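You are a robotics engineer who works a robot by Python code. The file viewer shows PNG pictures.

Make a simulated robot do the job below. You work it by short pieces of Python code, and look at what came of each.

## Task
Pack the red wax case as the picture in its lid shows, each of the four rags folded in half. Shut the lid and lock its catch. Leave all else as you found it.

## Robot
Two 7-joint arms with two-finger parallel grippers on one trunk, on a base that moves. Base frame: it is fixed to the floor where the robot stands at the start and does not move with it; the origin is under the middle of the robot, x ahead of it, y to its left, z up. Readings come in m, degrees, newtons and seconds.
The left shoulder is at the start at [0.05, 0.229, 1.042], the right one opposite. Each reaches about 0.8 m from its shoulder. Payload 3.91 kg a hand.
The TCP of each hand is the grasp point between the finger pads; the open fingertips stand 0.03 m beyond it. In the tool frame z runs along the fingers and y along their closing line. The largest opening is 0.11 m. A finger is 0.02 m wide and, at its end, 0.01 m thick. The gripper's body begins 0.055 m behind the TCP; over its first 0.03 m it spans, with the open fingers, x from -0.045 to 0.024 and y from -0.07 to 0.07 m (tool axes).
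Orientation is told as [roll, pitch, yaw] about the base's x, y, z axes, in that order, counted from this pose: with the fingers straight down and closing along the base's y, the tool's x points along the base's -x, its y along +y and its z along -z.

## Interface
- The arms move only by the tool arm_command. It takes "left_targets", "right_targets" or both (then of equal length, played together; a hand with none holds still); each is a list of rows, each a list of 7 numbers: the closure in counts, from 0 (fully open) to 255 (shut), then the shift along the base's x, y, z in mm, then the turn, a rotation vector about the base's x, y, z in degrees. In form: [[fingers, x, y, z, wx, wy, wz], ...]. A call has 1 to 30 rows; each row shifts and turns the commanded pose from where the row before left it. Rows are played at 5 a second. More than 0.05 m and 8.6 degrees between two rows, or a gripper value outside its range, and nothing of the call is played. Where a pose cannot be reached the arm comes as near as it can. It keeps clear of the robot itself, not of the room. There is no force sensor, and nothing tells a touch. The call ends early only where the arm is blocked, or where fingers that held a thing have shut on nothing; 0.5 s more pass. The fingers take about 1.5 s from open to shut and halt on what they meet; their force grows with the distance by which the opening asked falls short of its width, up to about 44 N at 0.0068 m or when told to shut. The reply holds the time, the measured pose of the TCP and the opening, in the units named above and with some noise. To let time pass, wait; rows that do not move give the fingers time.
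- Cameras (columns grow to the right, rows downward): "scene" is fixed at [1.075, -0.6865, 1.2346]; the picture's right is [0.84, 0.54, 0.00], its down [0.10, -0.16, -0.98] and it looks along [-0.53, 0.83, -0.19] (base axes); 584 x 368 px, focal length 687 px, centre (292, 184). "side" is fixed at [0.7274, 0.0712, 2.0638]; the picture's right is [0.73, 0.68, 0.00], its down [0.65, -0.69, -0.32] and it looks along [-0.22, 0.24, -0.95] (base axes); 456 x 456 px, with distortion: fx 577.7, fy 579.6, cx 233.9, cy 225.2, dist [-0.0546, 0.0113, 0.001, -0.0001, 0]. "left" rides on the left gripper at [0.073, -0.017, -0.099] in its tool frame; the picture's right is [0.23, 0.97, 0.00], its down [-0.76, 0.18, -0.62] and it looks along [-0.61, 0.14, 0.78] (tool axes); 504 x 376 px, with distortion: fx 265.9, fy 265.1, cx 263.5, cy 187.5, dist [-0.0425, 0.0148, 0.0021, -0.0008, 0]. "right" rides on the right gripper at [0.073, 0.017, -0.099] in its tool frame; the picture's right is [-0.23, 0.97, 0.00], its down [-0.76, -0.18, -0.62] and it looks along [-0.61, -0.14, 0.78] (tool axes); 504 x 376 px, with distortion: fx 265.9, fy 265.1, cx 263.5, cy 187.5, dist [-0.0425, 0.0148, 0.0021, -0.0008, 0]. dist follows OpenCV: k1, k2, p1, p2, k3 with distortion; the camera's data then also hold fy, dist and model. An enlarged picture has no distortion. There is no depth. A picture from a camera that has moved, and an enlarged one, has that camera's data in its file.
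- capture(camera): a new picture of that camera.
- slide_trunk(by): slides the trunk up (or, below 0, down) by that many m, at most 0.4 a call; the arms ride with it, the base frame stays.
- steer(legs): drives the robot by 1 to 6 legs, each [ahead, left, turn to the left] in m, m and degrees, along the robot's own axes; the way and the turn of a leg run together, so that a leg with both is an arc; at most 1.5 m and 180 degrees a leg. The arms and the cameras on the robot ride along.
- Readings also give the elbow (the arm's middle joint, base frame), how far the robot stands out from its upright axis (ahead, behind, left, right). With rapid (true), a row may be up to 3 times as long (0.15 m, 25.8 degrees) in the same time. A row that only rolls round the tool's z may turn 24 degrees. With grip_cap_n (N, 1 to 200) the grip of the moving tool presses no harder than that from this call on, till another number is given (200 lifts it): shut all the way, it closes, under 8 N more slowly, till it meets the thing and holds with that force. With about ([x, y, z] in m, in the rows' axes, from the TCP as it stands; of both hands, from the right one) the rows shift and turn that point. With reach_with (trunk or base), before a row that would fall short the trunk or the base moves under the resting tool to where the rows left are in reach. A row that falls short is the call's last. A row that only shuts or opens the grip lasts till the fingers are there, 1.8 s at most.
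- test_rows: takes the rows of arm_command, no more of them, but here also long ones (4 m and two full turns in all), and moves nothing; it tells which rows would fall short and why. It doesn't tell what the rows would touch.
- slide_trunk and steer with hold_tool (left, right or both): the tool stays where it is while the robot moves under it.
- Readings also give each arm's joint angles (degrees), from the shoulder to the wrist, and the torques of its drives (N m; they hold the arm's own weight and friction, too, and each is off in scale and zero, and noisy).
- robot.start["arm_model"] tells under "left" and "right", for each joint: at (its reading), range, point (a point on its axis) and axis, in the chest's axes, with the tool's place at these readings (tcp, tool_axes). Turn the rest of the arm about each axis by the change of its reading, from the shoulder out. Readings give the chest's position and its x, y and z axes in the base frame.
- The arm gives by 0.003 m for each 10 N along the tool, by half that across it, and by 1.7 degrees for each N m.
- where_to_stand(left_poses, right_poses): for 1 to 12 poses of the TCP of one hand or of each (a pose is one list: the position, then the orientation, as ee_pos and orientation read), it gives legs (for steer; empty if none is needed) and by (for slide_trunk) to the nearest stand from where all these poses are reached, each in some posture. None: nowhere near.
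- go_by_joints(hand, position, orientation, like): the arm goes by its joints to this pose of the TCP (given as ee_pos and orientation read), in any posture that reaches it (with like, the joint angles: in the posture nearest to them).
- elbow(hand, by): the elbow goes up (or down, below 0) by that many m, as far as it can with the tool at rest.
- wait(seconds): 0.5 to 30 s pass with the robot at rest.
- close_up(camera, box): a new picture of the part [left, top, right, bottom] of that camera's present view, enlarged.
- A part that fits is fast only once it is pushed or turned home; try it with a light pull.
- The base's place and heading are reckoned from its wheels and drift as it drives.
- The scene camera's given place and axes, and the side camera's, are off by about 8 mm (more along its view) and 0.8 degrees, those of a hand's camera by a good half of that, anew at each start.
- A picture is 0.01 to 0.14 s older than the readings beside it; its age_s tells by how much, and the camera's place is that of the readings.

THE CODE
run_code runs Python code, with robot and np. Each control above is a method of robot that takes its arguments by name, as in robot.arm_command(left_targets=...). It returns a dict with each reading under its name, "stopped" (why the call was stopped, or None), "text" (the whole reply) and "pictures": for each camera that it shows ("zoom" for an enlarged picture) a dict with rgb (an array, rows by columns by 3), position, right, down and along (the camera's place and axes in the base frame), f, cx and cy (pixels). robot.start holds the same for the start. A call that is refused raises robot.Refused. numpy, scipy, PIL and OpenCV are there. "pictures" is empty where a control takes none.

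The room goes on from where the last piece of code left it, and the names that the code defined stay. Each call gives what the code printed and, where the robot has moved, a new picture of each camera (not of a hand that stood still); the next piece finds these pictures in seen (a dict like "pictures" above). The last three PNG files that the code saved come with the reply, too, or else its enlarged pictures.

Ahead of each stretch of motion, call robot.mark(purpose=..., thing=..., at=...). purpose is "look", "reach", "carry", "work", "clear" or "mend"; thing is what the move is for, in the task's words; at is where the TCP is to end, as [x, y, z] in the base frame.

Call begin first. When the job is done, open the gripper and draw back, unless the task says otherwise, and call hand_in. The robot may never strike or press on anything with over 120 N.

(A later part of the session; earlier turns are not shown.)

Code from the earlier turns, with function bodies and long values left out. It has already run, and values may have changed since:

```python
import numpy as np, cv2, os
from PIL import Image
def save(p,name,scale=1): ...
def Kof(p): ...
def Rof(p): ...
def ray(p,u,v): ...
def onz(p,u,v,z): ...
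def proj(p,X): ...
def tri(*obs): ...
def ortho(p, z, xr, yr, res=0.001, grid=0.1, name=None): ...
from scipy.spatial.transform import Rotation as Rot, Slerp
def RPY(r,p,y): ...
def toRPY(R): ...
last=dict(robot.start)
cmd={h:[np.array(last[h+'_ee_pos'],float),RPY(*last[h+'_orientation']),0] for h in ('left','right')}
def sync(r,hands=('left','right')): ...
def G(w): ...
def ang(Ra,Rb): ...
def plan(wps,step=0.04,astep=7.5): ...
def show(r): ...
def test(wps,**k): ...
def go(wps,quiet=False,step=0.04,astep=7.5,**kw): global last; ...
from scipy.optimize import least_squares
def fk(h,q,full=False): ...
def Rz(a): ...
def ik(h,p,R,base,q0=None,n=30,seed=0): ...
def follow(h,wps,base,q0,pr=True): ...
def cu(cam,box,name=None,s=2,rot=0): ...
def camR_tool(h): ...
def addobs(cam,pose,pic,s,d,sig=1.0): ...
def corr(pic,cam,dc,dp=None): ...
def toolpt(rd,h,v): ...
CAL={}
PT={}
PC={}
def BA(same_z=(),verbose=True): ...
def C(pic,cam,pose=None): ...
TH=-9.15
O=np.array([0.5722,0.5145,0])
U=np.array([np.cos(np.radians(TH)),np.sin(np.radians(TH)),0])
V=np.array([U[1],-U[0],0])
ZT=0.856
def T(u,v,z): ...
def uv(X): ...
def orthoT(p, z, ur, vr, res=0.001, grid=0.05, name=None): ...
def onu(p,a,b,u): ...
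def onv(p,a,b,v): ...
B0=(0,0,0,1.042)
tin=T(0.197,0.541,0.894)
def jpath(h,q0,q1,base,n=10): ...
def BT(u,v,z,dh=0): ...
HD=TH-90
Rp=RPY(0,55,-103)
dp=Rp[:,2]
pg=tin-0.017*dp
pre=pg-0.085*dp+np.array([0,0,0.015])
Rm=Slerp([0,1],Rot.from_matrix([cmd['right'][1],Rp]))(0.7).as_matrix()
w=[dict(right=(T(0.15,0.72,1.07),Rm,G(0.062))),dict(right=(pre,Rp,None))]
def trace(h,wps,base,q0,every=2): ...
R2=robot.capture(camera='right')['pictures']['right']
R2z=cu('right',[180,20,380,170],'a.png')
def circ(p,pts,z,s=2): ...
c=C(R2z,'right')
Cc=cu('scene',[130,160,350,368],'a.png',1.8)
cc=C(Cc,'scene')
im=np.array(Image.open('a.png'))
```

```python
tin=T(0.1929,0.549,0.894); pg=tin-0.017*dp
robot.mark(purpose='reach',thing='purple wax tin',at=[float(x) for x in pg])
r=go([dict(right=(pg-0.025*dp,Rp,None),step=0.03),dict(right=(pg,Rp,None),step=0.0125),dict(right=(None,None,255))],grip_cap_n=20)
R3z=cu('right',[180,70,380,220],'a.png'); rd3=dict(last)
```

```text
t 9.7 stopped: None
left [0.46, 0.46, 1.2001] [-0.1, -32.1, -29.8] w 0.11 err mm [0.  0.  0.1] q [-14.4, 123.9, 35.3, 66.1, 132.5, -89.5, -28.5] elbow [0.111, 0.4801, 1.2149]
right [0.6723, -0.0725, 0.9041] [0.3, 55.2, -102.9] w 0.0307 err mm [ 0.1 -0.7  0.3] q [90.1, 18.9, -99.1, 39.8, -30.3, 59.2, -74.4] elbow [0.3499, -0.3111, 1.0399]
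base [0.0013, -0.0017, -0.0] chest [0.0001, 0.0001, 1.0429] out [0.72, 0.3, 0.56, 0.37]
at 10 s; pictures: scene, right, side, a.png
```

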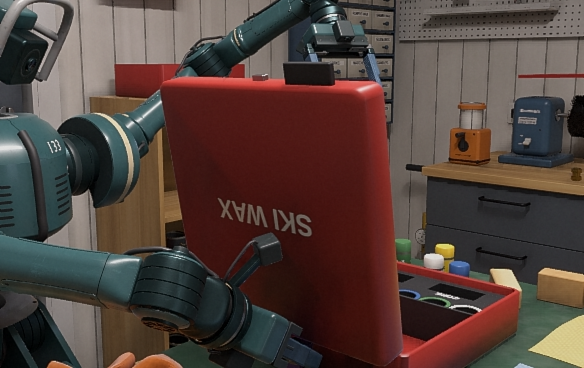

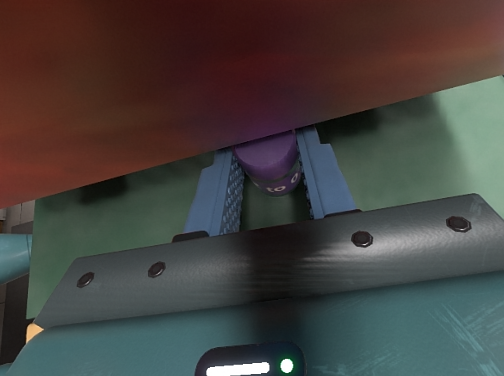

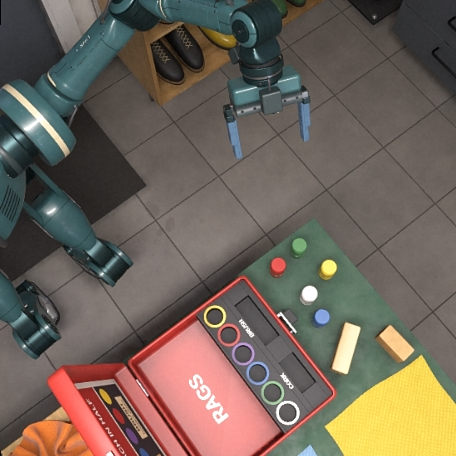

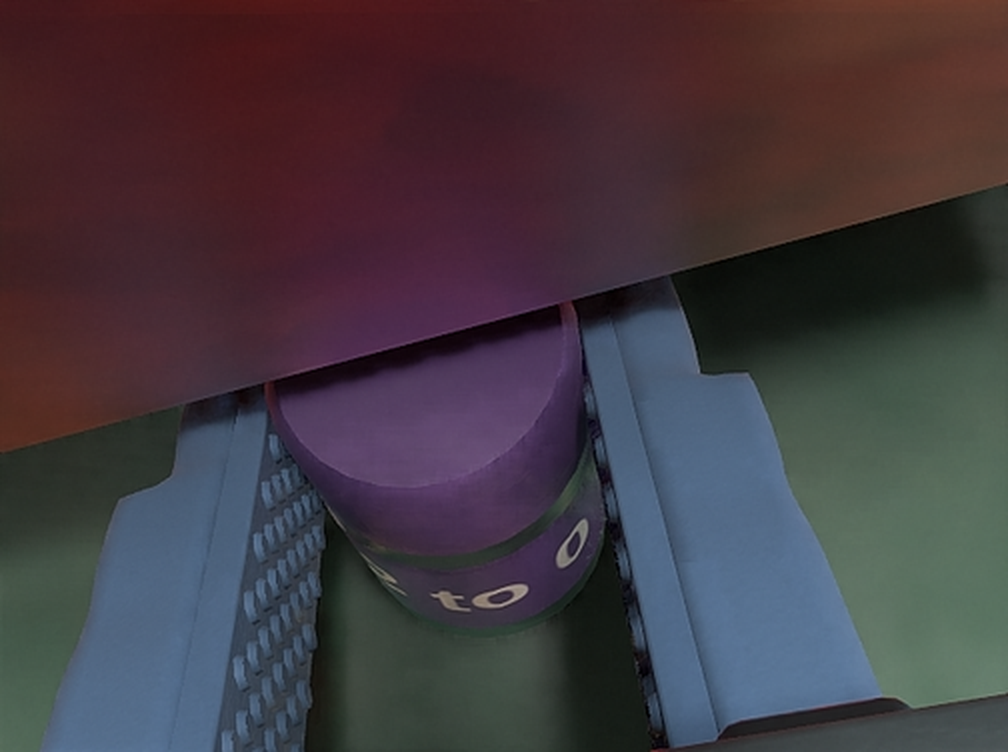

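```python
c=C(R3z,'right'); print(circ(c,[(280,400),(300,443),(350,477),(420,488),(490,463),(545,410),(565,350)],0.909))
Rc=RPY(0,55,-125)
w=[dict(right=(pg+0.026*V+[0,0,0.002],Rp,None),step=0.013),dict(right=(T(0.18,0.63,0.985),Rp,None)),dict(right=(T(0.06,0.665,1.03),RPY(0,55,-112),None)),dict(right=([0.40,-0.16,1.02],Rc,None))]
test(w); trace('right',w,B0,last['right_joint angles'])
```

```text
(array([0.1926, 0.548 , 0.0144]), np.float64(0.00016929080440222961))
{'right': 14} every row is in reach
0 tcp [0.192 0.572 0.904] wrist [0.182 0.727 1.013] elb [-0.09  0.86  1.04] cam [0.19  0.602 1.035] [ 90.  20. -99.  40. -30.  60. -75.] 38.3 0.0
2 tcp [0.192 0.589 0.906] wrist [0.182 0.744 1.015] elb [-0.09  0.87  1.04] cam [0.19  0.619 1.037] [ 91.  22. -99.  42. -30.  61. -75.] 39.9 0.0
4 tcp [0.184 0.616 0.959] wrist [0.174 0.772 1.068] elb [-0.1   0.9   1.07] cam [0.182 0.647 1.09 ] [  97.   28. -100.   48.  -30.   63.  -71.] 46.2 0.0
6 tcp [0.15  0.639 0.996] wrist [0.133 0.794 1.105] elb [-0.12  0.95  1.1 ] cam [0.147 0.669 1.127] [ 103.   38. -102.   65.  -32.   58.  -62.] 44.8 0.0
8 tcp [0.09  0.656 1.019] wrist [0.061 0.809 1.128] elb [-0.16  1.01  1.12] cam [0.084 0.686 1.15 ] [ 112.   50. -106.   88.  -38.   48.  -49.] 40.7 0.0
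10 tcp [0.029 0.672 1.027] wrist [-0.014  0.822  1.136] elb [-0.21  1.05  1.12] cam [0.021 0.701 1.159] [ 122.   60. -112.  107.  -47.   41.  -33.] 34.6 0.0
12 tcp [-0.032  0.686  1.022] wrist [-0.092  0.83   1.131] elb [-0.25  1.08  1.12] cam [-0.044  0.714  1.154] [ 132.   70. -119.  125.  -64.   37.  -11.] 19.2 0.0
13 tcp [-0.063  0.693  1.02 ] wrist [-0.131  0.833  1.129] elb [-0.28  1.1   1.11] cam [-0.076  0.721  1.151] [ 136.   75. -120.  133.  -73.   38.    1.] 11.2 0.0
at 10 s; pictures: scene, side
```

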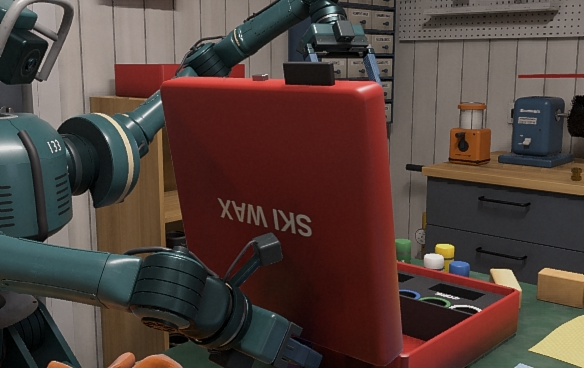

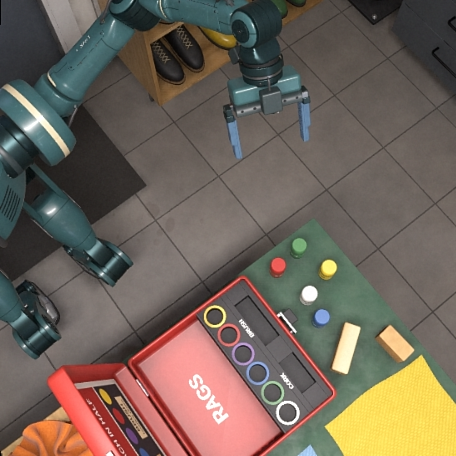

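```python
TIN_TOOL=Rp.T@(T(0.1926,0.548,ZT)-np.array(rd3['right_ee_pos']))  # tin's bottom centre in tool axes
print(TIN_TOOL)
robot.mark(purpose='carry',thing='purple wax tin',at=[0.40,-0.16,1.17])
r=go(w)
def moved(r,old):
    """carry the commanded poses along with a base or trunk move"""
    global last
    last=r; sync(r)
r=robot.slide_trunk(by=0.15); moved(r,None); show(r)
Sl=cu('side',[0,130,200,400],'a.png'); Cl=cu('scene',[0,0,300,368],'b.png'); R4z=cu('right',[180,70,380,220],'c.png')
```

```text
[-0.0304 -0.0006  0.0404]
t 13.0 stopped: None
left [0.4602, 0.4602, 1.1999] [-0.1, -32.1, -29.7] w 0.11 err mm [ 0.2  0.2 -0.1] q [-14.4, 123.9, 35.3, 65.9, 132.6, -89.5, -28.5] elbow [0.111, 0.4801, 1.2149]
right [0.4009, -0.1606, 1.02] [0.1, 54.9, -124.8] w 0.0305 err mm [ 0.9 -0.6  0. ] q [138.1, 74.3, -122.5, 132.6, -71.6, 37.6, -0.1] elbow [0.1253, -0.5229, 1.1099]
base [0.0013, -0.0017, -0.0] chest [0.0002, 0.0002, 1.0423] out [0.52, 0.3, 0.56, 0.59]
t 15.4 stopped: None
left [0.4602, 0.4596, 1.3498] [-0.1, -32.1, -29.8] w 0.11 err mm [0. 0. 0.] q [-14.1, 124.3, 34.7, 65.9, 133.1, -89.3, -28.7] elbow [0.111, 0.4789, 1.3661]
right [0.4005, -0.1608, 1.1698] [-0.1, 54.9, -124.8] w 0.0305 err mm [0. 0. 0.] q [137.3, 74.5, -121.5, 132.5, -71.6, 38.1, -0.2] elbow [0.125, -0.5229, 1.2571]
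base [0.0013, -0.0017, -0.0] chest [0.0002, 0.0001, 1.1914] out [0.52, 0.3, 0.55, 0.59]
at 15 s; pictures: scene, right, left, side, a.png, b.png, c.png
```

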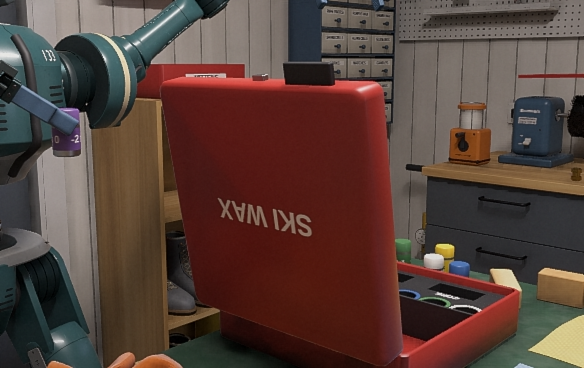

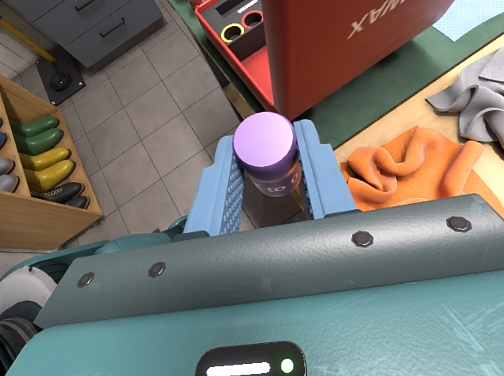

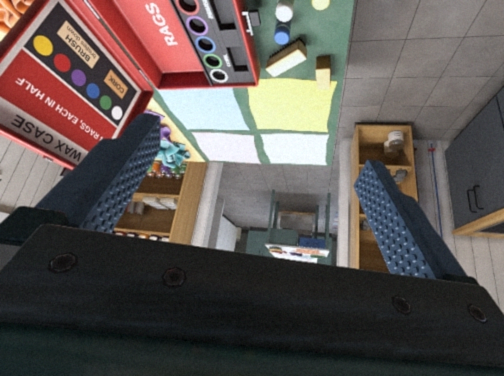

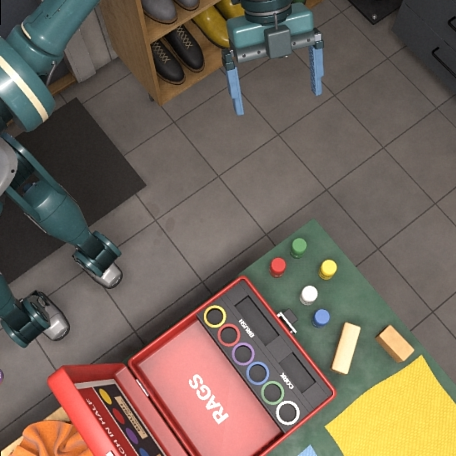

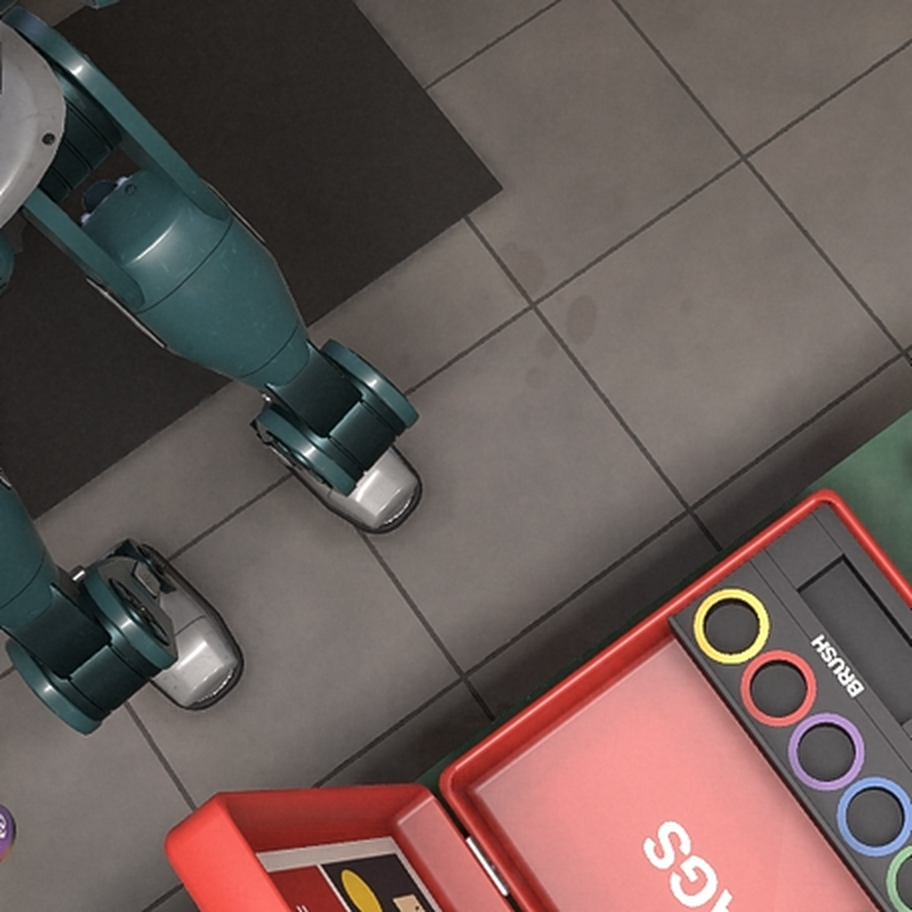

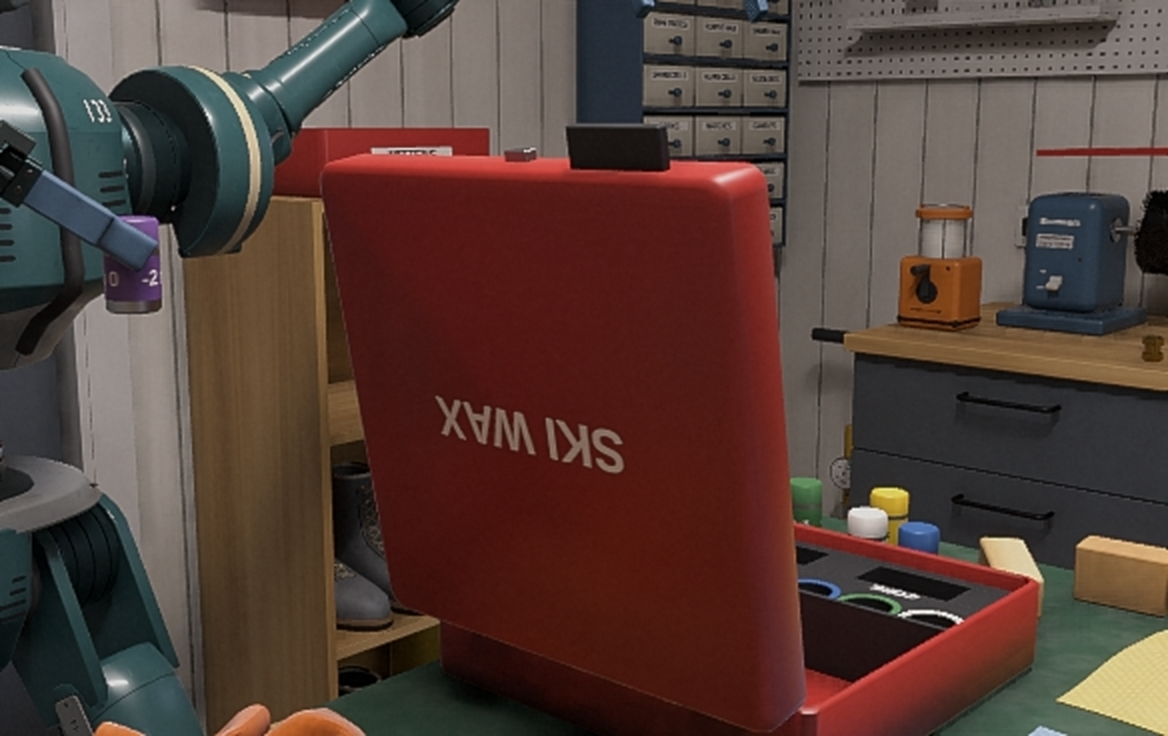

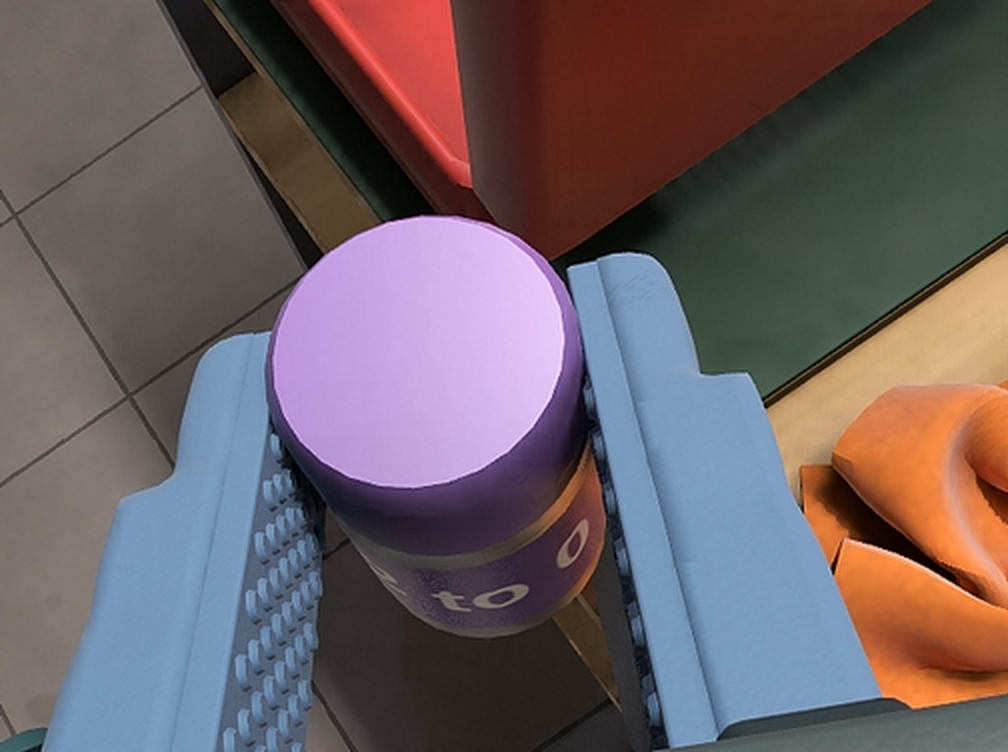

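```python
Ld=cu('left',[0,10,170,170],'a.png',2,2)
Le=cu('left',[150,60,350,180]); le=C(Le,'left','L1')
orthoT(le,ZT,(0.25,1.0),(-0.05,0.65),res=0.0008,name='b.png')
sl=C(Sl,'side')
for z in (0.35,0.4,0.45,0.5): print(z,[onz(sl,a/2,b/2,z)[:2] for a,b in [(417,418),(350,495),(175,660),(92,733)]])
print('toes',[onz(sl,a/2,b/2,0.01)[:2] for a,b in [(410,522),(228,700)]])
print('hip',tri((sl,48/2,139/2),(C(Cl,'scene'),95/2,487/2)))
```

```text
0.35 [array([0.1478, 0.1935]), array([0.157 , 0.1011]), array([ 0.1555, -0.108 ]), array([ 0.1513, -0.2003])]
0.4 [array([0.1647, 0.19  ]), array([0.1736, 0.1003]), array([ 0.1722, -0.1029]), array([ 0.1681, -0.1925])]
0.45 [array([0.1816, 0.1865]), array([0.1903, 0.0994]), array([ 0.1889, -0.0977]), array([ 0.1849, -0.1847])]
0.5 [array([0.1985, 0.1829]), array([0.2069, 0.0985]), array([ 0.2056, -0.0926]), array([ 0.2017, -0.1768])]
toes [array([0.1137, 0.1316]), array([ 0.1149, -0.1323])]
hip (array([0.0085, 0.1185, 0.8896]), [0.0006, 0.0006])
at 15 s; pictures: a.png, b.png
```

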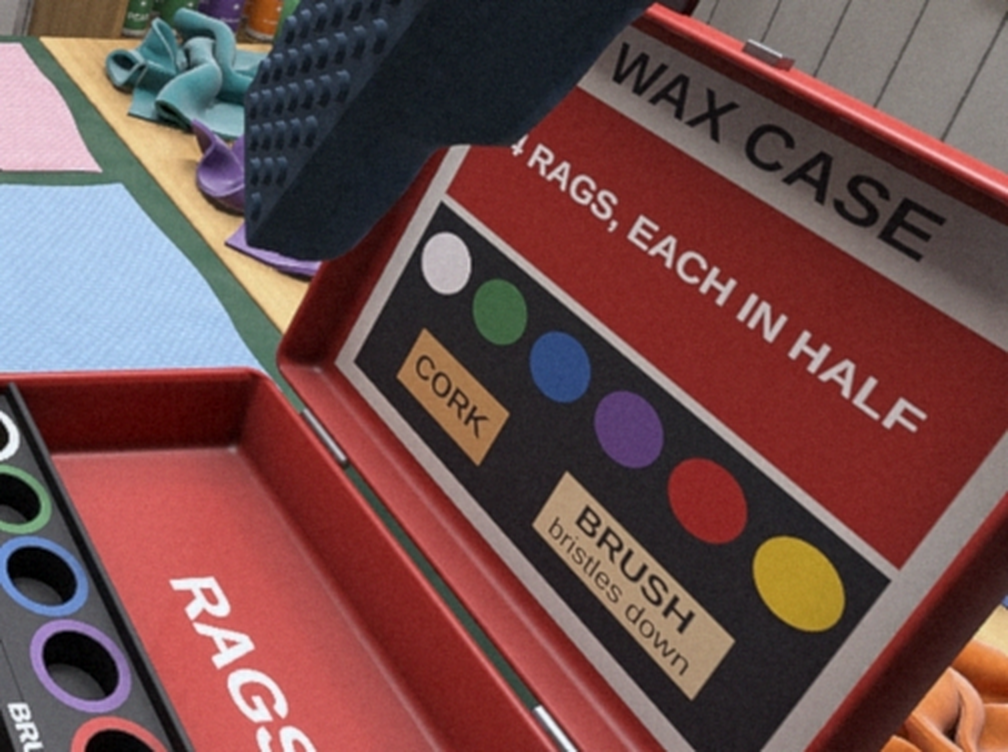

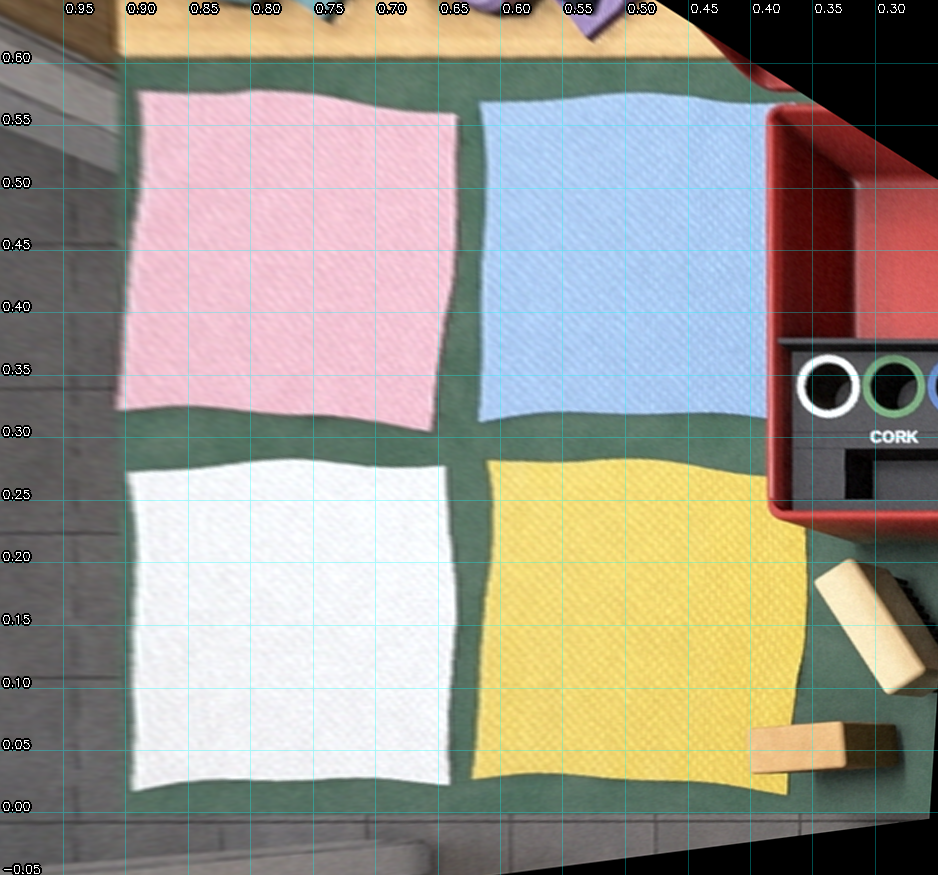

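```python
def leg_to(cur,tgt):
    """constant body twist from cur=(x,y,deg) to tgt"""
    d=Rz(cur[2])[:2,:2].T@(np.array(tgt[:2])-np.array(cur[:2])); a=np.radians(tgt[2]-cur[2])
    Vm=np.eye(2) if abs(a)<1e-6 else np.array([[np.sin(a),-(1-np.cos(a))],[1-np.cos(a),np.sin(a)]])/a
    s=np.linalg.solve(Vm,d); return [round(float(s[0]),4),round(float(s[1]),4),round(float(np.degrees(a)),2)]
b0=last['robot x, y, heading']; b1=(*T(-0.485,-0.02,0)[:2],TH); b2=(*T(0.02,-0.46,0)[:2],TH-90)
legs=[leg_to(b0,b1),leg_to(b1,b2)]; print(legs,b2)
robot.mark(purpose='carry',thing='purple wax tin',at=[float(x) for x in T(-0.14,-0.06,1.17)])
r=robot.steer(legs=legs); moved(r,None); show(r); print(r['text'][-300:])
```

```text
[[0.0461, 0.6194, -9.15], [0.0511, 0.7422, -90.0]] (np.float64(0.6650945647275183), np.float64(0.9654662956852595), -99.15)
t 28.0 stopped: None
left [1.0418, 0.4536, 1.3499] [-0.1, -32.1, -128.6] w 0.11 err mm [0. 0. 0.] q [-14.2, 124.3, 34.7, 65.8, 133.1, -89.4, -28.8] elbow [1.114, 0.7961, 1.366]
right [0.4377, 0.6078, 1.1705] [0.0, 54.9, 136.4] w 0.0305 err mm [0. 0. 0.] q [137.3, 74.4, -121.4, 132.4, -71.5, 38.1, -0.2] elbow [0.1218, 0.9357, 1.2579]
base [0.6595, 0.9795, -99.0] chest [0.6583, 0.9792, 1.1912] out [0.52, 0.3, 0.55, 0.59]
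0.1218, 0.9357, 1.2579]
trunk travel left (down, up): [-0.411, 0.092]
robot x, y, heading: [0.6595, 0.9795, -99.0]
stands out: [0.52, 0.3, 0.55, 0.59]
chest position: [0.6583, 0.9792, 1.1912]
chest axes: [[-0.1538, -0.9881, 0.0001], [0.9881, -0.1538, 0.0002], [-0.0001, 0.0001, 1.0]]
cut short: leg 2
at 28 s; pictures: scene, right, left, side
```

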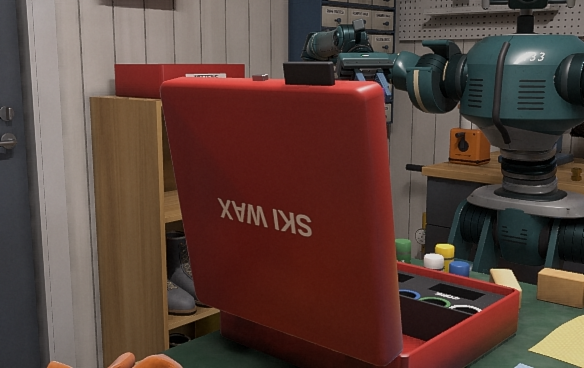

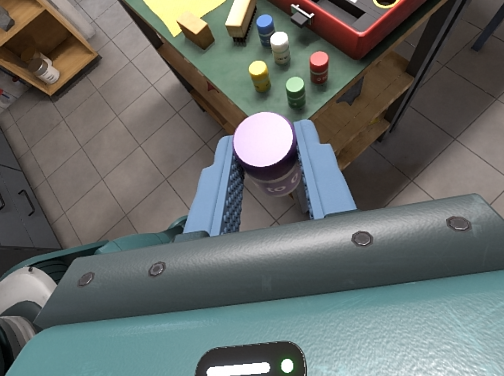

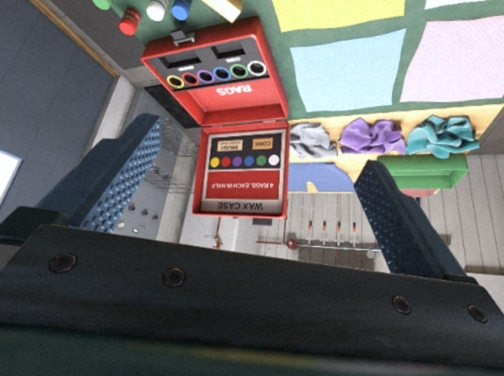

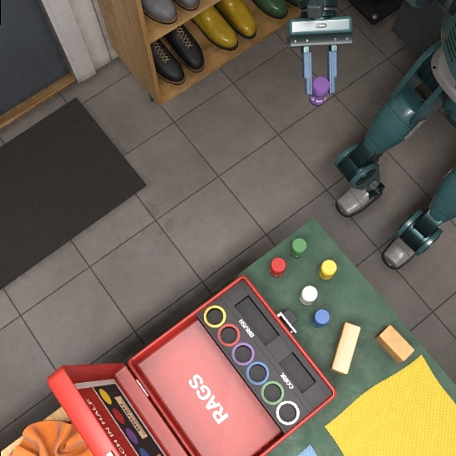

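```python
O0,U0,V0,TH0=O.copy(),U.copy(),V.copy(),TH
LM={k:uv(PT[k]) for k in PT}
for i,k in enumerate(['hy','hr','hp','hb','hg','hw']): LM[k]=np.array([0.0493+0.04742*i,0.3147,0.905])
def setframe(o,th):
    global O,U,V,TH,HD
    O=np.array([o[0],o[1],0.]);TH=th;HD=TH-90;U=np.array([np.cos(np.radians(TH)),np.sin(np.radians(TH)),0]);V=np.array([U[1],-U[0],0])
def C(pic,cam,pose=None):
    q=corr(pic,cam,CAL[cam],PC.get(pose))
    if cam in('side','scene'):
        Rr=Rz(TH-TH0); q['position']=O+Rr@(q['position']-O0)
        for k in('right','down','along'): q[k]=Rr@q[k]
    return q
Lf=cu('left',[90,0,330,130]); Rf=cu('right',[150,0,400,150],'b.png')
orthoT(C(Lf,'left'),0.905,(-0.02,0.34),(0.1,0.38),res=0.0004,name='a.png')
Sr=cu('side',[195,295,315,435]); orthoT(C(Sr,'side'),0.905,(-0.02,0.34),(0.2,0.38),res=0.0004,name='c.png');
```

```text
at 28 s; pictures: b.png, a.png, c.png
```

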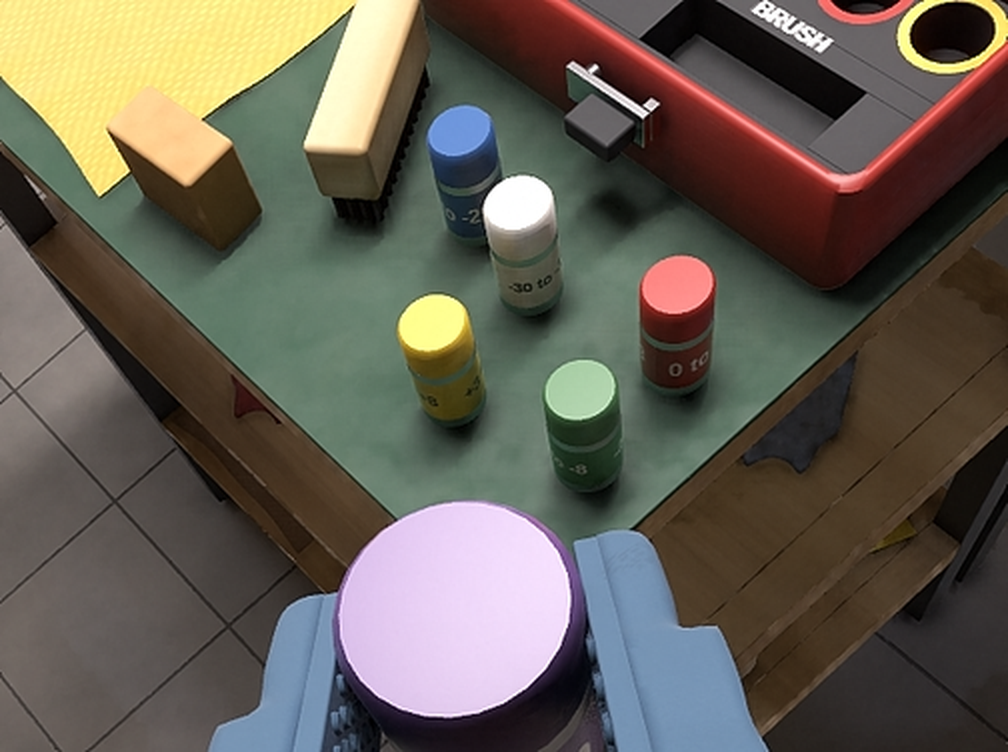

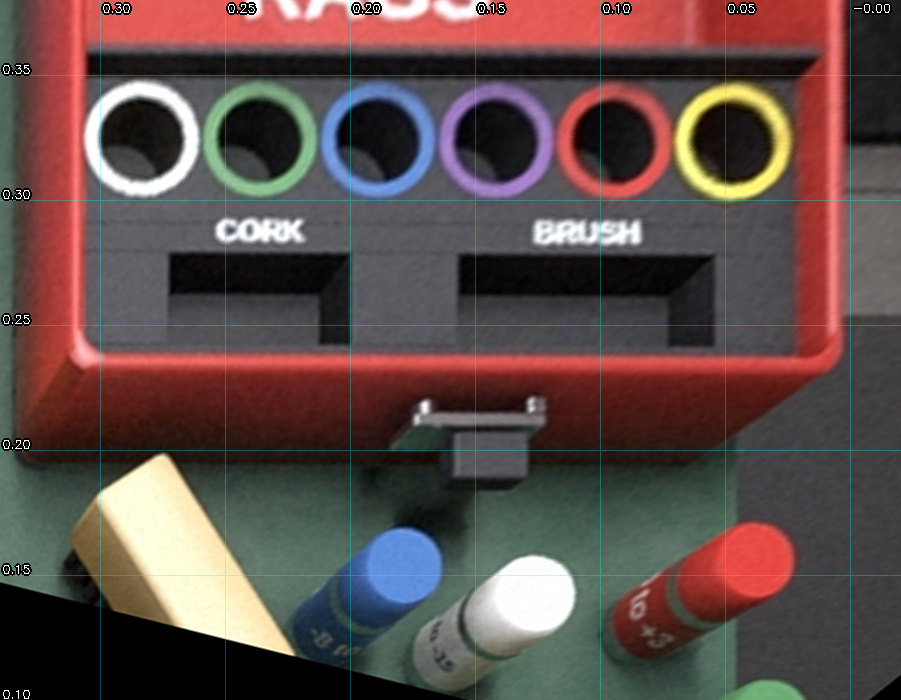

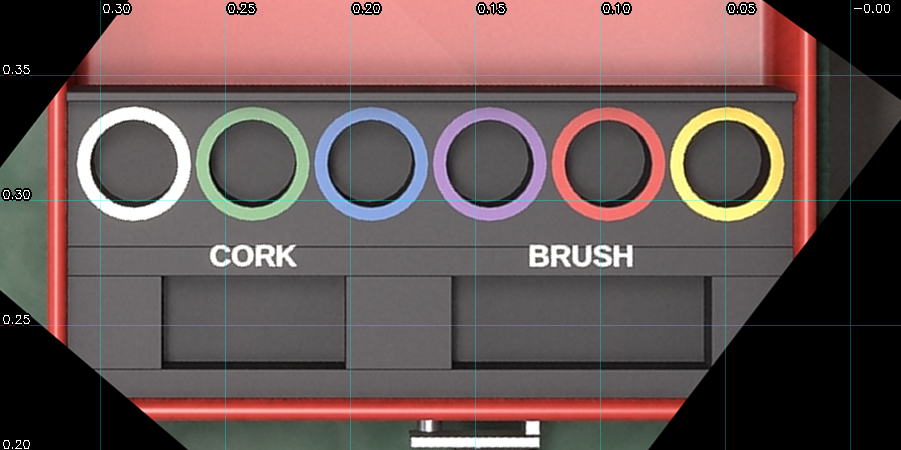

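```python
def rings(p,keys=('hy','hr','hp','hb','hg','hw'),sr=0.016,z=0.905,res=0.00025):
    out={}
    for k in keys:
        u0,v0=LM[k][:2]; h=0.026+sr
        im=orthoT(p,z,(u0-h,u0+h),(v0-h,v0+h),res=res,grid=0).astype(np.float32)
        if (im.max(2)==0).mean()>0.35: continue
        f=im.max(2); n=int(0.0245/res); yy,xx=np.mgrid[-n:n+1,-n:n+1]*res; rr=np.hypot(xx,yy)
        t=np.where((rr>0.0177)&(rr<0.0225),1.,0); m=((rr>0.0135)&(rr<0.0245)).astype(np.float32)
        t=cv2.GaussianBlur(t.astype(np.float32),(0,0),2)
        sc_=cv2.matchTemplate(f,t,cv2.TM_CCOEFF_NORMED,mask=m); sc_[~np.isfinite(sc_)]=0
        j,i=np.unravel_index(sc_.argmax(),sc_.shape)
        out[k]=(np.array([u0+h-(i+n)*res,v0+h-(j+n)*res]),float(sc_.max()))
    return out
def regist(meas,apply=True,rot=True):
    """meas: list of (measured uv, landmark uv)"""
    A=np.array([T(m[0],m[1],0)[:2] for m,l in meas]); L=np.array([l[:2] for m,l in meas])
    def res(x):
        th=np.radians(x[2]);Uu=np.array([np.cos(th),np.sin(th)]);Vv=np.array([Uu[1],-Uu[0]])
        return np.r_[((x[:2]+L[:,:1]*Uu+L[:,1:2]*Vv-A)/0.001).ravel(),(x[2]-TH)/(0.4 if rot else 0.001)]
    s=least_squares(res,np.r_[O[:2],TH]); print('frame',s.x,'was',O[:2],TH,'res mm',np.round(s.fun[:-1],1))
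    if apply: setframe(s.x[:2],s.x[2])
rs=rings(C(Sr,'side')); print({k:(np.round((v[0]-LM[k][:2])*1000,1),round(v[1],2)) for k,v in rs.items()})
rl=rings(C(Lf,'left')); print({k:(np.round((v[0]-LM[k][:2])*1000,1),round(v[1],2)) for k,v in rl.items()})
rf=C(Rf,'right')
mr=[(uv(onz(rf,a/2,b/2,0.909)),LM[k]) for k,(a,b) in dict(tg=(581,390),tr=(678,284),ty=(434,322),tw=(519,201),tb=(462,130)).items()]
print([np.round((m-l)*1000,1) for m,l in mr])
regist([(v[0],LM[k]) for k,v in rl.items()]+mr)
print('robot at',uv([*last['robot x, y, heading'][:2],0]))
```

```text
{'hy': (array([-0. , -0.3]), 0.96), 'hr': (array([ 0. , -0.3]), 0.96), 'hp': (array([-0.,  0.]), 0.93), 'hb': (array([0.2, 0. ]), 0.94), 'hg': (array([0.2, 0. ]), 0.92), 'hw': (array([0.2, 0. ]), 0.95)}
{'hy': (array([-2.3,  8.5]), 0.91), 'hr': (array([-2.2,  8.7]), 0.87), 'hp': (array([-2.5,  9. ]), 0.87), 'hb': (array([-2.5,  9.5]), 0.89), 'hg': (array([-2.8,  9.7]), 0.88), 'hw': (array([-3., 10.]), 0.9)}
[array([-8. , 11.6, -0. ]), array([-7.9, 12. , -0.2]), array([-7.3, 13.2, -0.2]), array([-7.8, 13.2, -0.3]), array([-9. , 14.7, -0.3])]
frame [ 0.5618  0.503  -8.282 ] was [0.5722 0.5145] -9.15 res mm [-2.  -3.5 -1.8 -2.5 -1.4 -1.6 -1.2 -0.4 -0.8  0.5 -0.4  1.4  0.7 -1.
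  1.6 -0.7  0.1  1.9  1.8  1.9  3.4  3.9]
robot at [ 0.028  -0.4856  0.    ]
at 28 s; pictures: none, as the robot has not moved
```

```python
Oc=T(0.15,0.22,0); setframe(O,-8.6); setframe(O+(Oc-T(0.15,0.22,0)),-8.6)
def tiltU(a): return Rot.from_rotvec(np.radians(a)*np.cross([0,0,-1.],V)).as_matrix()   # fingers lean toward +v
def tiltV(a): return Rot.from_rotvec(np.radians(a)*np.cross([0,0,-1.],U)).as_matrix()   # fingers lean toward +u
def BT(u,v,z=1.19,dh=0): p=T(u,v,0); return (p[0],p[1],HD+dh,z)
BA_=BT(0.32,-0.18)
Ri=RPY(0,55,HD+180); pi_=T(0.144,0.3147,0.885)-Ri@TIN_TOOL
print('insert',ik('right',pi_,Ri,BA_,q0=[100,30,-100,70,-60,50,40]))
def RR(h,a=0,b=0): return tiltU(a)@tiltV(b)@RPY(0,0,HD+(90 if h=='right' else -90))
qB=[80,30,-90,90,85,-80,-30]
for name,uc,v,z,a in [('yellow',0.485,0.15,0.886,0),('lift',0.4,0.2,1.10,15),('over',0.168,0.46,1.08,22),('touch',0.168,0.47,1.0,22),('laid',0.168,0.38,0.90,20)]:
    for h,s in(('right',1),('left',-1)):
        print(name,h,ik(h,T(uc-s*0.108,v,z),RR(h,a),BA_,q0=qB)[0])
```

```text
insert [(0.0, array([ 111.,   29., -147.,  125., -164.,   66.,  132.]), array([0.495, 0.378, 1.273]), np.float64(6.4))]
yellow right (29.0, array([ 75.,   6., -96., 102.,  73., -85.,   7.]), array([0.616, 0.325, 1.106]), np.float64(0.0))
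yellow left (16.4, array([ 74.,  70., -97., 128.,  72., -76., -30.]), array([1.39 , 0.391, 1.154]), np.float64(0.0))
lift right (18.3, array([101.,  22., -83., 116.,  89., -97.,   4.]), array([0.533, 0.348, 1.25 ]), np.float64(0.0))
lift left (15.0, array([ 98.,  54., -79., 129.,  91., -97., -16.]), array([1.334, 0.322, 1.223]), np.float64(0.0))
over right (35.1, array([ 94.,  37., -85.,  69.,  79., -80., -58.]), array([0.464, 0.39 , 1.212]), np.float64(0.0))
over left (14.1, array([ 97.,  -9., -90.,  38.,  79., -80., -42.]), array([1.013, 0.263, 1.228]), np.float64(0.0))
touch right (44.7, array([ 88.,  36., -89.,  67.,  77., -70., -57.]), array([0.468, 0.385, 1.182]), np.float64(0.0))
touch left (12.3, array([ 89., -11., -91.,  34.,  75., -73., -43.]), array([1.004, 0.264, 1.184]), np.float64(0.0))
laid right (51.2, array([ 78.,  48., -94.,  90.,  67., -64., -42.]), array([0.426, 0.435, 1.144]), np.float64(0.0))
laid left (24.3, array([ 80.,   1., -97.,  66.,  65., -72., -19.]), array([1.067, 0.25 , 1.136]), np.float64(0.0))
at 28 s; pictures: none, as the robot has not moved
```

```python
leg=leg_to(last['robot x, y, heading'],BT(0.32,-0.185)[:3]); print(leg)
robot.mark(purpose='carry',thing='purple wax tin',at=[float(x) for x in T(0.16,0.215,1.17)])
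r=robot.steer(legs=[leg]); moved(r,None); show(r); print(r['text'][-60:])
def BASE(): return (*last['robot x, y, heading'],last['chest position'][2])
print('robot at',uv([*last['robot x, y, heading'][:2],0]))
for yw in (15,25):
    Ri=RPY(0,55,HD+180+yw); pi_=T(0.144,0.3147,0.93)-Ri@TIN_TOOL
    trace('right',[dict(right=(pi_,Ri,None)),dict(right=(pi_-[0,0,0.04],Ri,None))],BASE(),last['right_joint angles'])
```

```text
[0.2989, 0.297, 0.4]
t 34.9 stopped: stopped in leg 1: the robot was blocked (the scanner: something stands in the base's way); the commanded pose is now the measured one
left [1.2002, 0.2295, 1.3497] [-0.1, -32.1, -128.6] w 0.11 err mm [0. 0. 0.] q [-14.2, 124.3, 34.7, 65.8, 133.1, -89.4, -28.8] elbow [1.2719, 0.5719, 1.3663]
right [0.596, 0.3835, 1.1702] [0.0, 54.9, 136.4] w 0.0305 err mm [0. 0. 0.] q [137.3, 74.4, -121.4, 132.4, -71.5, 38.1, -0.1] elbow [0.2801, 0.711, 1.258]
base [0.8174, 0.7511, -99.0] chest [0.8163, 0.7548, 1.1914] out [0.52, 0.3, 0.55, 0.59]
 the base's way); the commanded pose is now the measured one
robot at [ 0.2144 -0.2827  0.    ]
0 tcp [0.062 0.137 1.146] wrist [-0.058  0.037  1.255] elb [-0.3  -0.14  1.27] cam [0.038 0.118 1.277] [ 134.   70. -124.  133.  -86.   32.   14.] 11.4 0.0
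2 tcp [0.084 0.184 1.098] wrist [-0.016  0.064  1.207] elb [-0.27 -0.08  1.26] cam [0.064 0.16  1.229] [ 118.   59. -119.  129. -121.   32.   50.] 15.1 0.0
4 tcp [0.106 0.23  1.05 ] wrist [0.028 0.095 1.159] elb [-0.24 -0.02  1.24] cam [0.091 0.204 1.181] [ 104.   49. -112.  121. -142.   41.   71.] 22.3 0.0
6 tcp [0.128 0.277 1.002] wrist [0.075 0.13  1.111] elb [-0.19  0.02  1.2 ] cam [0.118 0.248 1.133] [  94.   37. -110.  110. -151.   49.   83.] 12.5 0.0
8 tcp [0.139 0.3   0.938] wrist [0.099 0.149 1.047] elb [-0.16  0.04  1.16] cam [0.132 0.271 1.069] [  85.   30. -110.   99. -160.   50.   90.] 3.7 0.0
0 tcp [0.061 0.137 1.146] wrist [-0.06   0.04   1.255] elb [-0.3  -0.14  1.27] cam [0.038 0.118 1.277] [ 134.   70. -124.  132.  -83.   32.   11.] 12.1 0.0
2 tcp [0.083 0.184 1.098] wrist [-0.025  0.072  1.207] elb [-0.27 -0.08  1.27] cam [0.062 0.162 1.229] [ 120.   60. -121.  127. -114.   28.   41.] 16.6 0.0
4 tcp [0.104 0.231 1.05 ] wrist [0.012 0.105 1.159] elb [-0.24 -0.03  1.24] cam [0.087 0.206 1.181] [ 105.   51. -114.  119. -136.   33.   61.] 24.5 0.0
6 tcp [0.126 0.277 1.002] wrist [0.051 0.141 1.111] elb [-0.2   0.01  1.2 ] cam [0.111 0.251 1.133] [  94.   41. -110.  108. -148.   38.   73.] 16.3 0.0
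8 tcp [0.137 0.301 0.938] wrist [0.071 0.16  1.047] elb [-0.18  0.03  1.16] cam [0.124 0.273 1.069] [  84.   34. -109.   99. -158.   39.   80.] 5.6 0.0
at 35 s; pictures: scene, right, left, side
```

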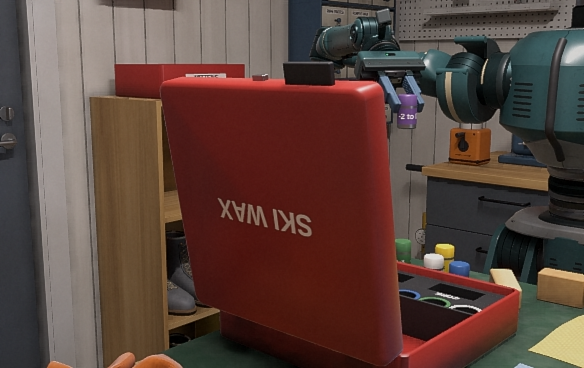

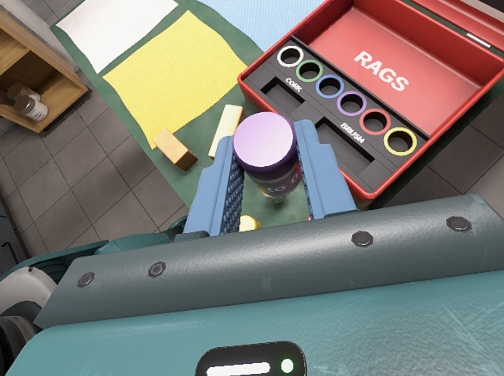

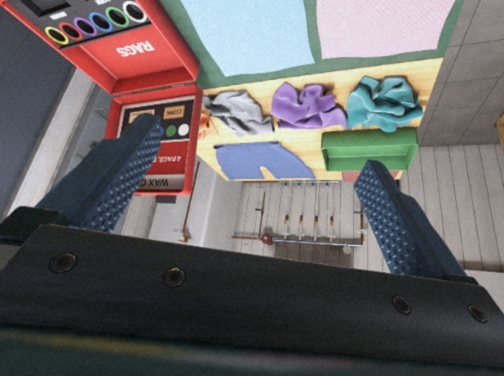

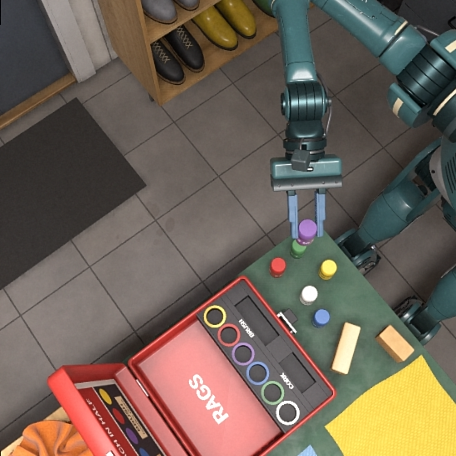

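```python
Rg=cu('right',[230,20,450,190],'a.png'); rg=C(Rg,'right')
rr=rings(rg); print({k:(np.round((v[0]-LM[k][:2])*1000,1),round(v[1],2)) for k,v in rr.items()})
Lg=cu('left',[30,0,200,110]); lg=C(Lg,'left'); rl=rings(lg); print({k:(np.round((v[0]-LM[k][:2])*1000,1),round(v[1],2)) for k,v in rl.items()})
orthoT(rg,0.905,(-0.02,0.34),(0.18,0.53),res=0.0004,name='b.png')
for yw in (25,):
    Ri=RPY(0,55,HD+180+yw); pi_=T(0.144,0.3147,0.93)-Ri@TIN_TOOL
    test([dict(right=(pi_,Ri,None)),dict(right=(pi_-[0,0,0.045],Ri,None))])
```

```text
{'hy': (array([-8.3, -2.8]), 0.95), 'hr': (array([-8.5, -1.8]), 0.93), 'hp': (array([-8.5, -0.8]), 0.9), 'hb': (array([-8.5,  0.2]), 0.91), 'hg': (array([-8.8,  1.2]), 0.9), 'hw': (array([-9. ,  2.2]), 0.96)}
{'hy': (array([-2. , -3.3]), 0.95), 'hr': (array([-2. , -2.8]), 0.92), 'hp': (array([-2.3, -2. ]), 0.92), 'hb': (array([-2.5, -1.3]), 0.93), 'hg': (array([-2.5, -0.5]), 0.92), 'hw': (array([-2.8,  0.2]), 0.9)}
{'right': 10} every row is in reach
at 35 s; pictures: scene, side, a.png, b.png
```

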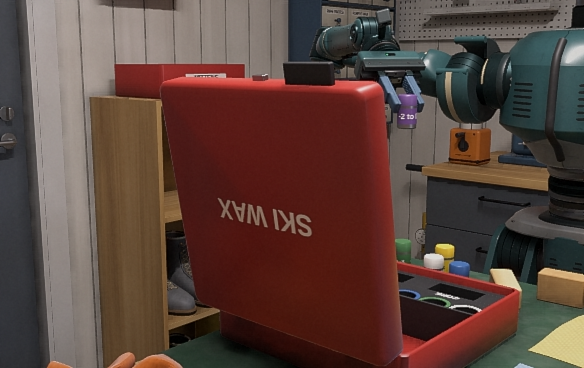

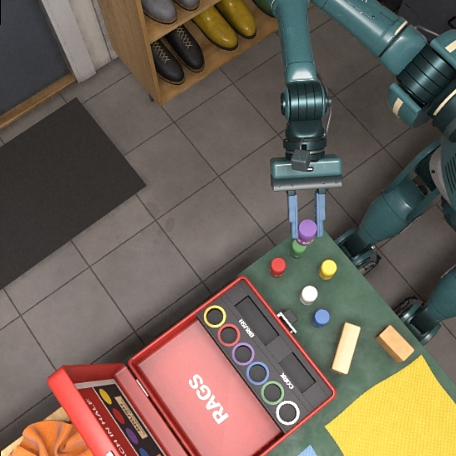

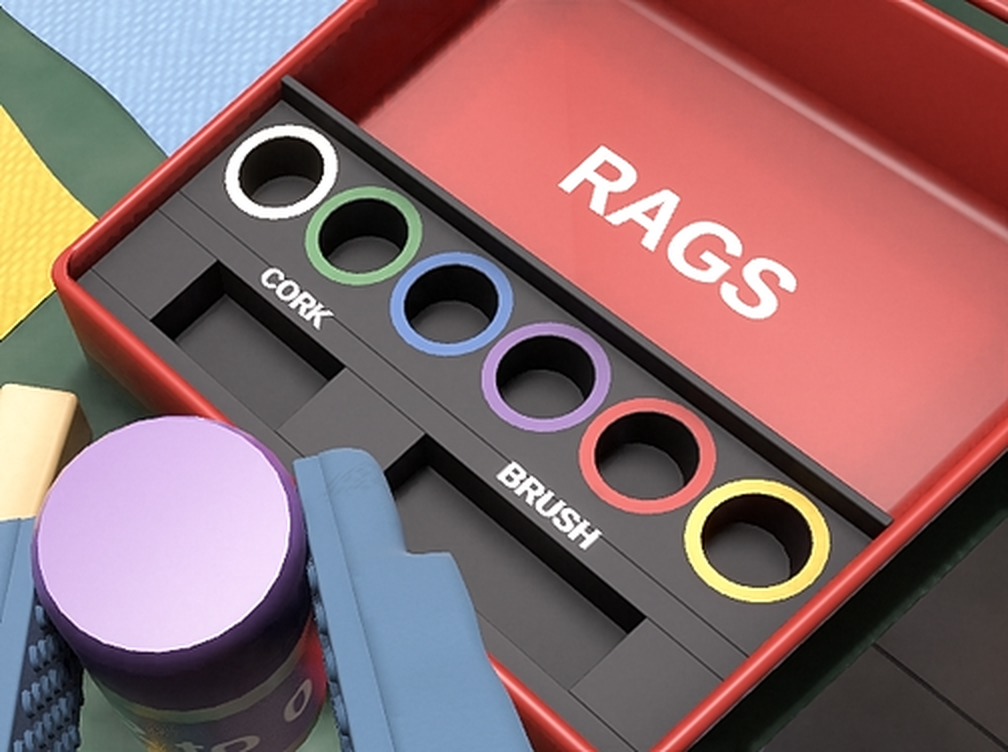

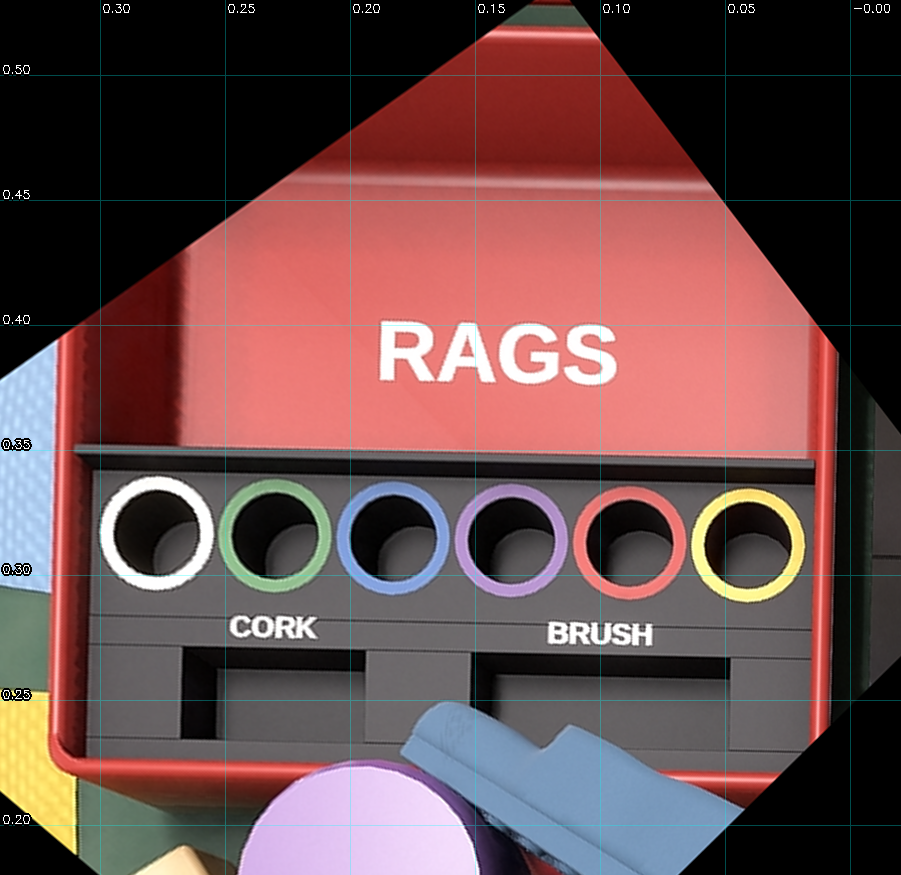

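```python
regist([(v[0],LM[k]) for k,v in rr.items()])
Ri=RPY(0,55,HD+180+25); pi_=T(*LM['hp'][:2],0.925)-Ri@TIN_TOOL
robot.mark(purpose='carry',thing='purple wax tin',at=[float(x) for x in pi_-[0,0,0.038]])
r=go([dict(right=(pi_+[0,0,0.02],Ri,None)),dict(right=(pi_,Ri,None))])
Rh=cu('right',[110,40,430,250],'a.png'); rh=C(Rh,'right')
rr=rings(rh,sr=0.006); print({k:(np.round((v[0]-LM[k][:2])*1000,1),round(v[1],2)) for k,v in rr.items()})
orthoT(rh,0.905,(0.02,0.27),(0.24,0.4),res=0.00025,grid=0.01,name='b.png')
print(uv(toolpt(last,'right',TIN_TOOL)))
```

```text
frame [ 0.5594  0.5068 -9.3955] was [0.5632 0.5036] -8.6 res mm [-0.4 -0.8 -0.2 -0.5 -0.1 -0.2 -0.1  0.2  0.2  0.5  0.5  0.8]
t 37.0 stopped: None
left [1.2001, 0.2296, 1.3498] [-0.1, -32.1, -128.6] w 0.11 err mm [-0.1  0.1  0.1] q [-14.2, 124.4, 34.7, 65.7, 133.1, -89.4, -28.8] elbow [1.2719, 0.5719, 1.3663]
right [0.6457, 0.1876, 0.9729] [0.3, 55.0, 106.0] w 0.0305 err mm [ 0.3 -0.  -0.2] q [90.6, 35.7, -110.9, 101.2, -152.7, 39.4, 79.0] elbow [0.3781, 0.5061, 1.187]
base [0.8174, 0.7511, -99.0] chest [0.8162, 0.7548, 1.1909] out [0.62, 0.3, 0.55, 0.46]
{'hy': (array([ 1. , -3.7]), 0.32), 'hr': (array([ 0.8, -3.2]), 0.45), 'hp': (array([ 0.8, -3.2]), 0.33), 'hb': (array([ 1. , -2.2]), 0.32), 'hg': (array([ 1.3, -2.5]), 0.89), 'hw': (array([ 1., -2.]), 0.67)}
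[0.1443 0.3147 0.9248]
at 37 s; pictures: scene, right, side, a.png, b.png
```

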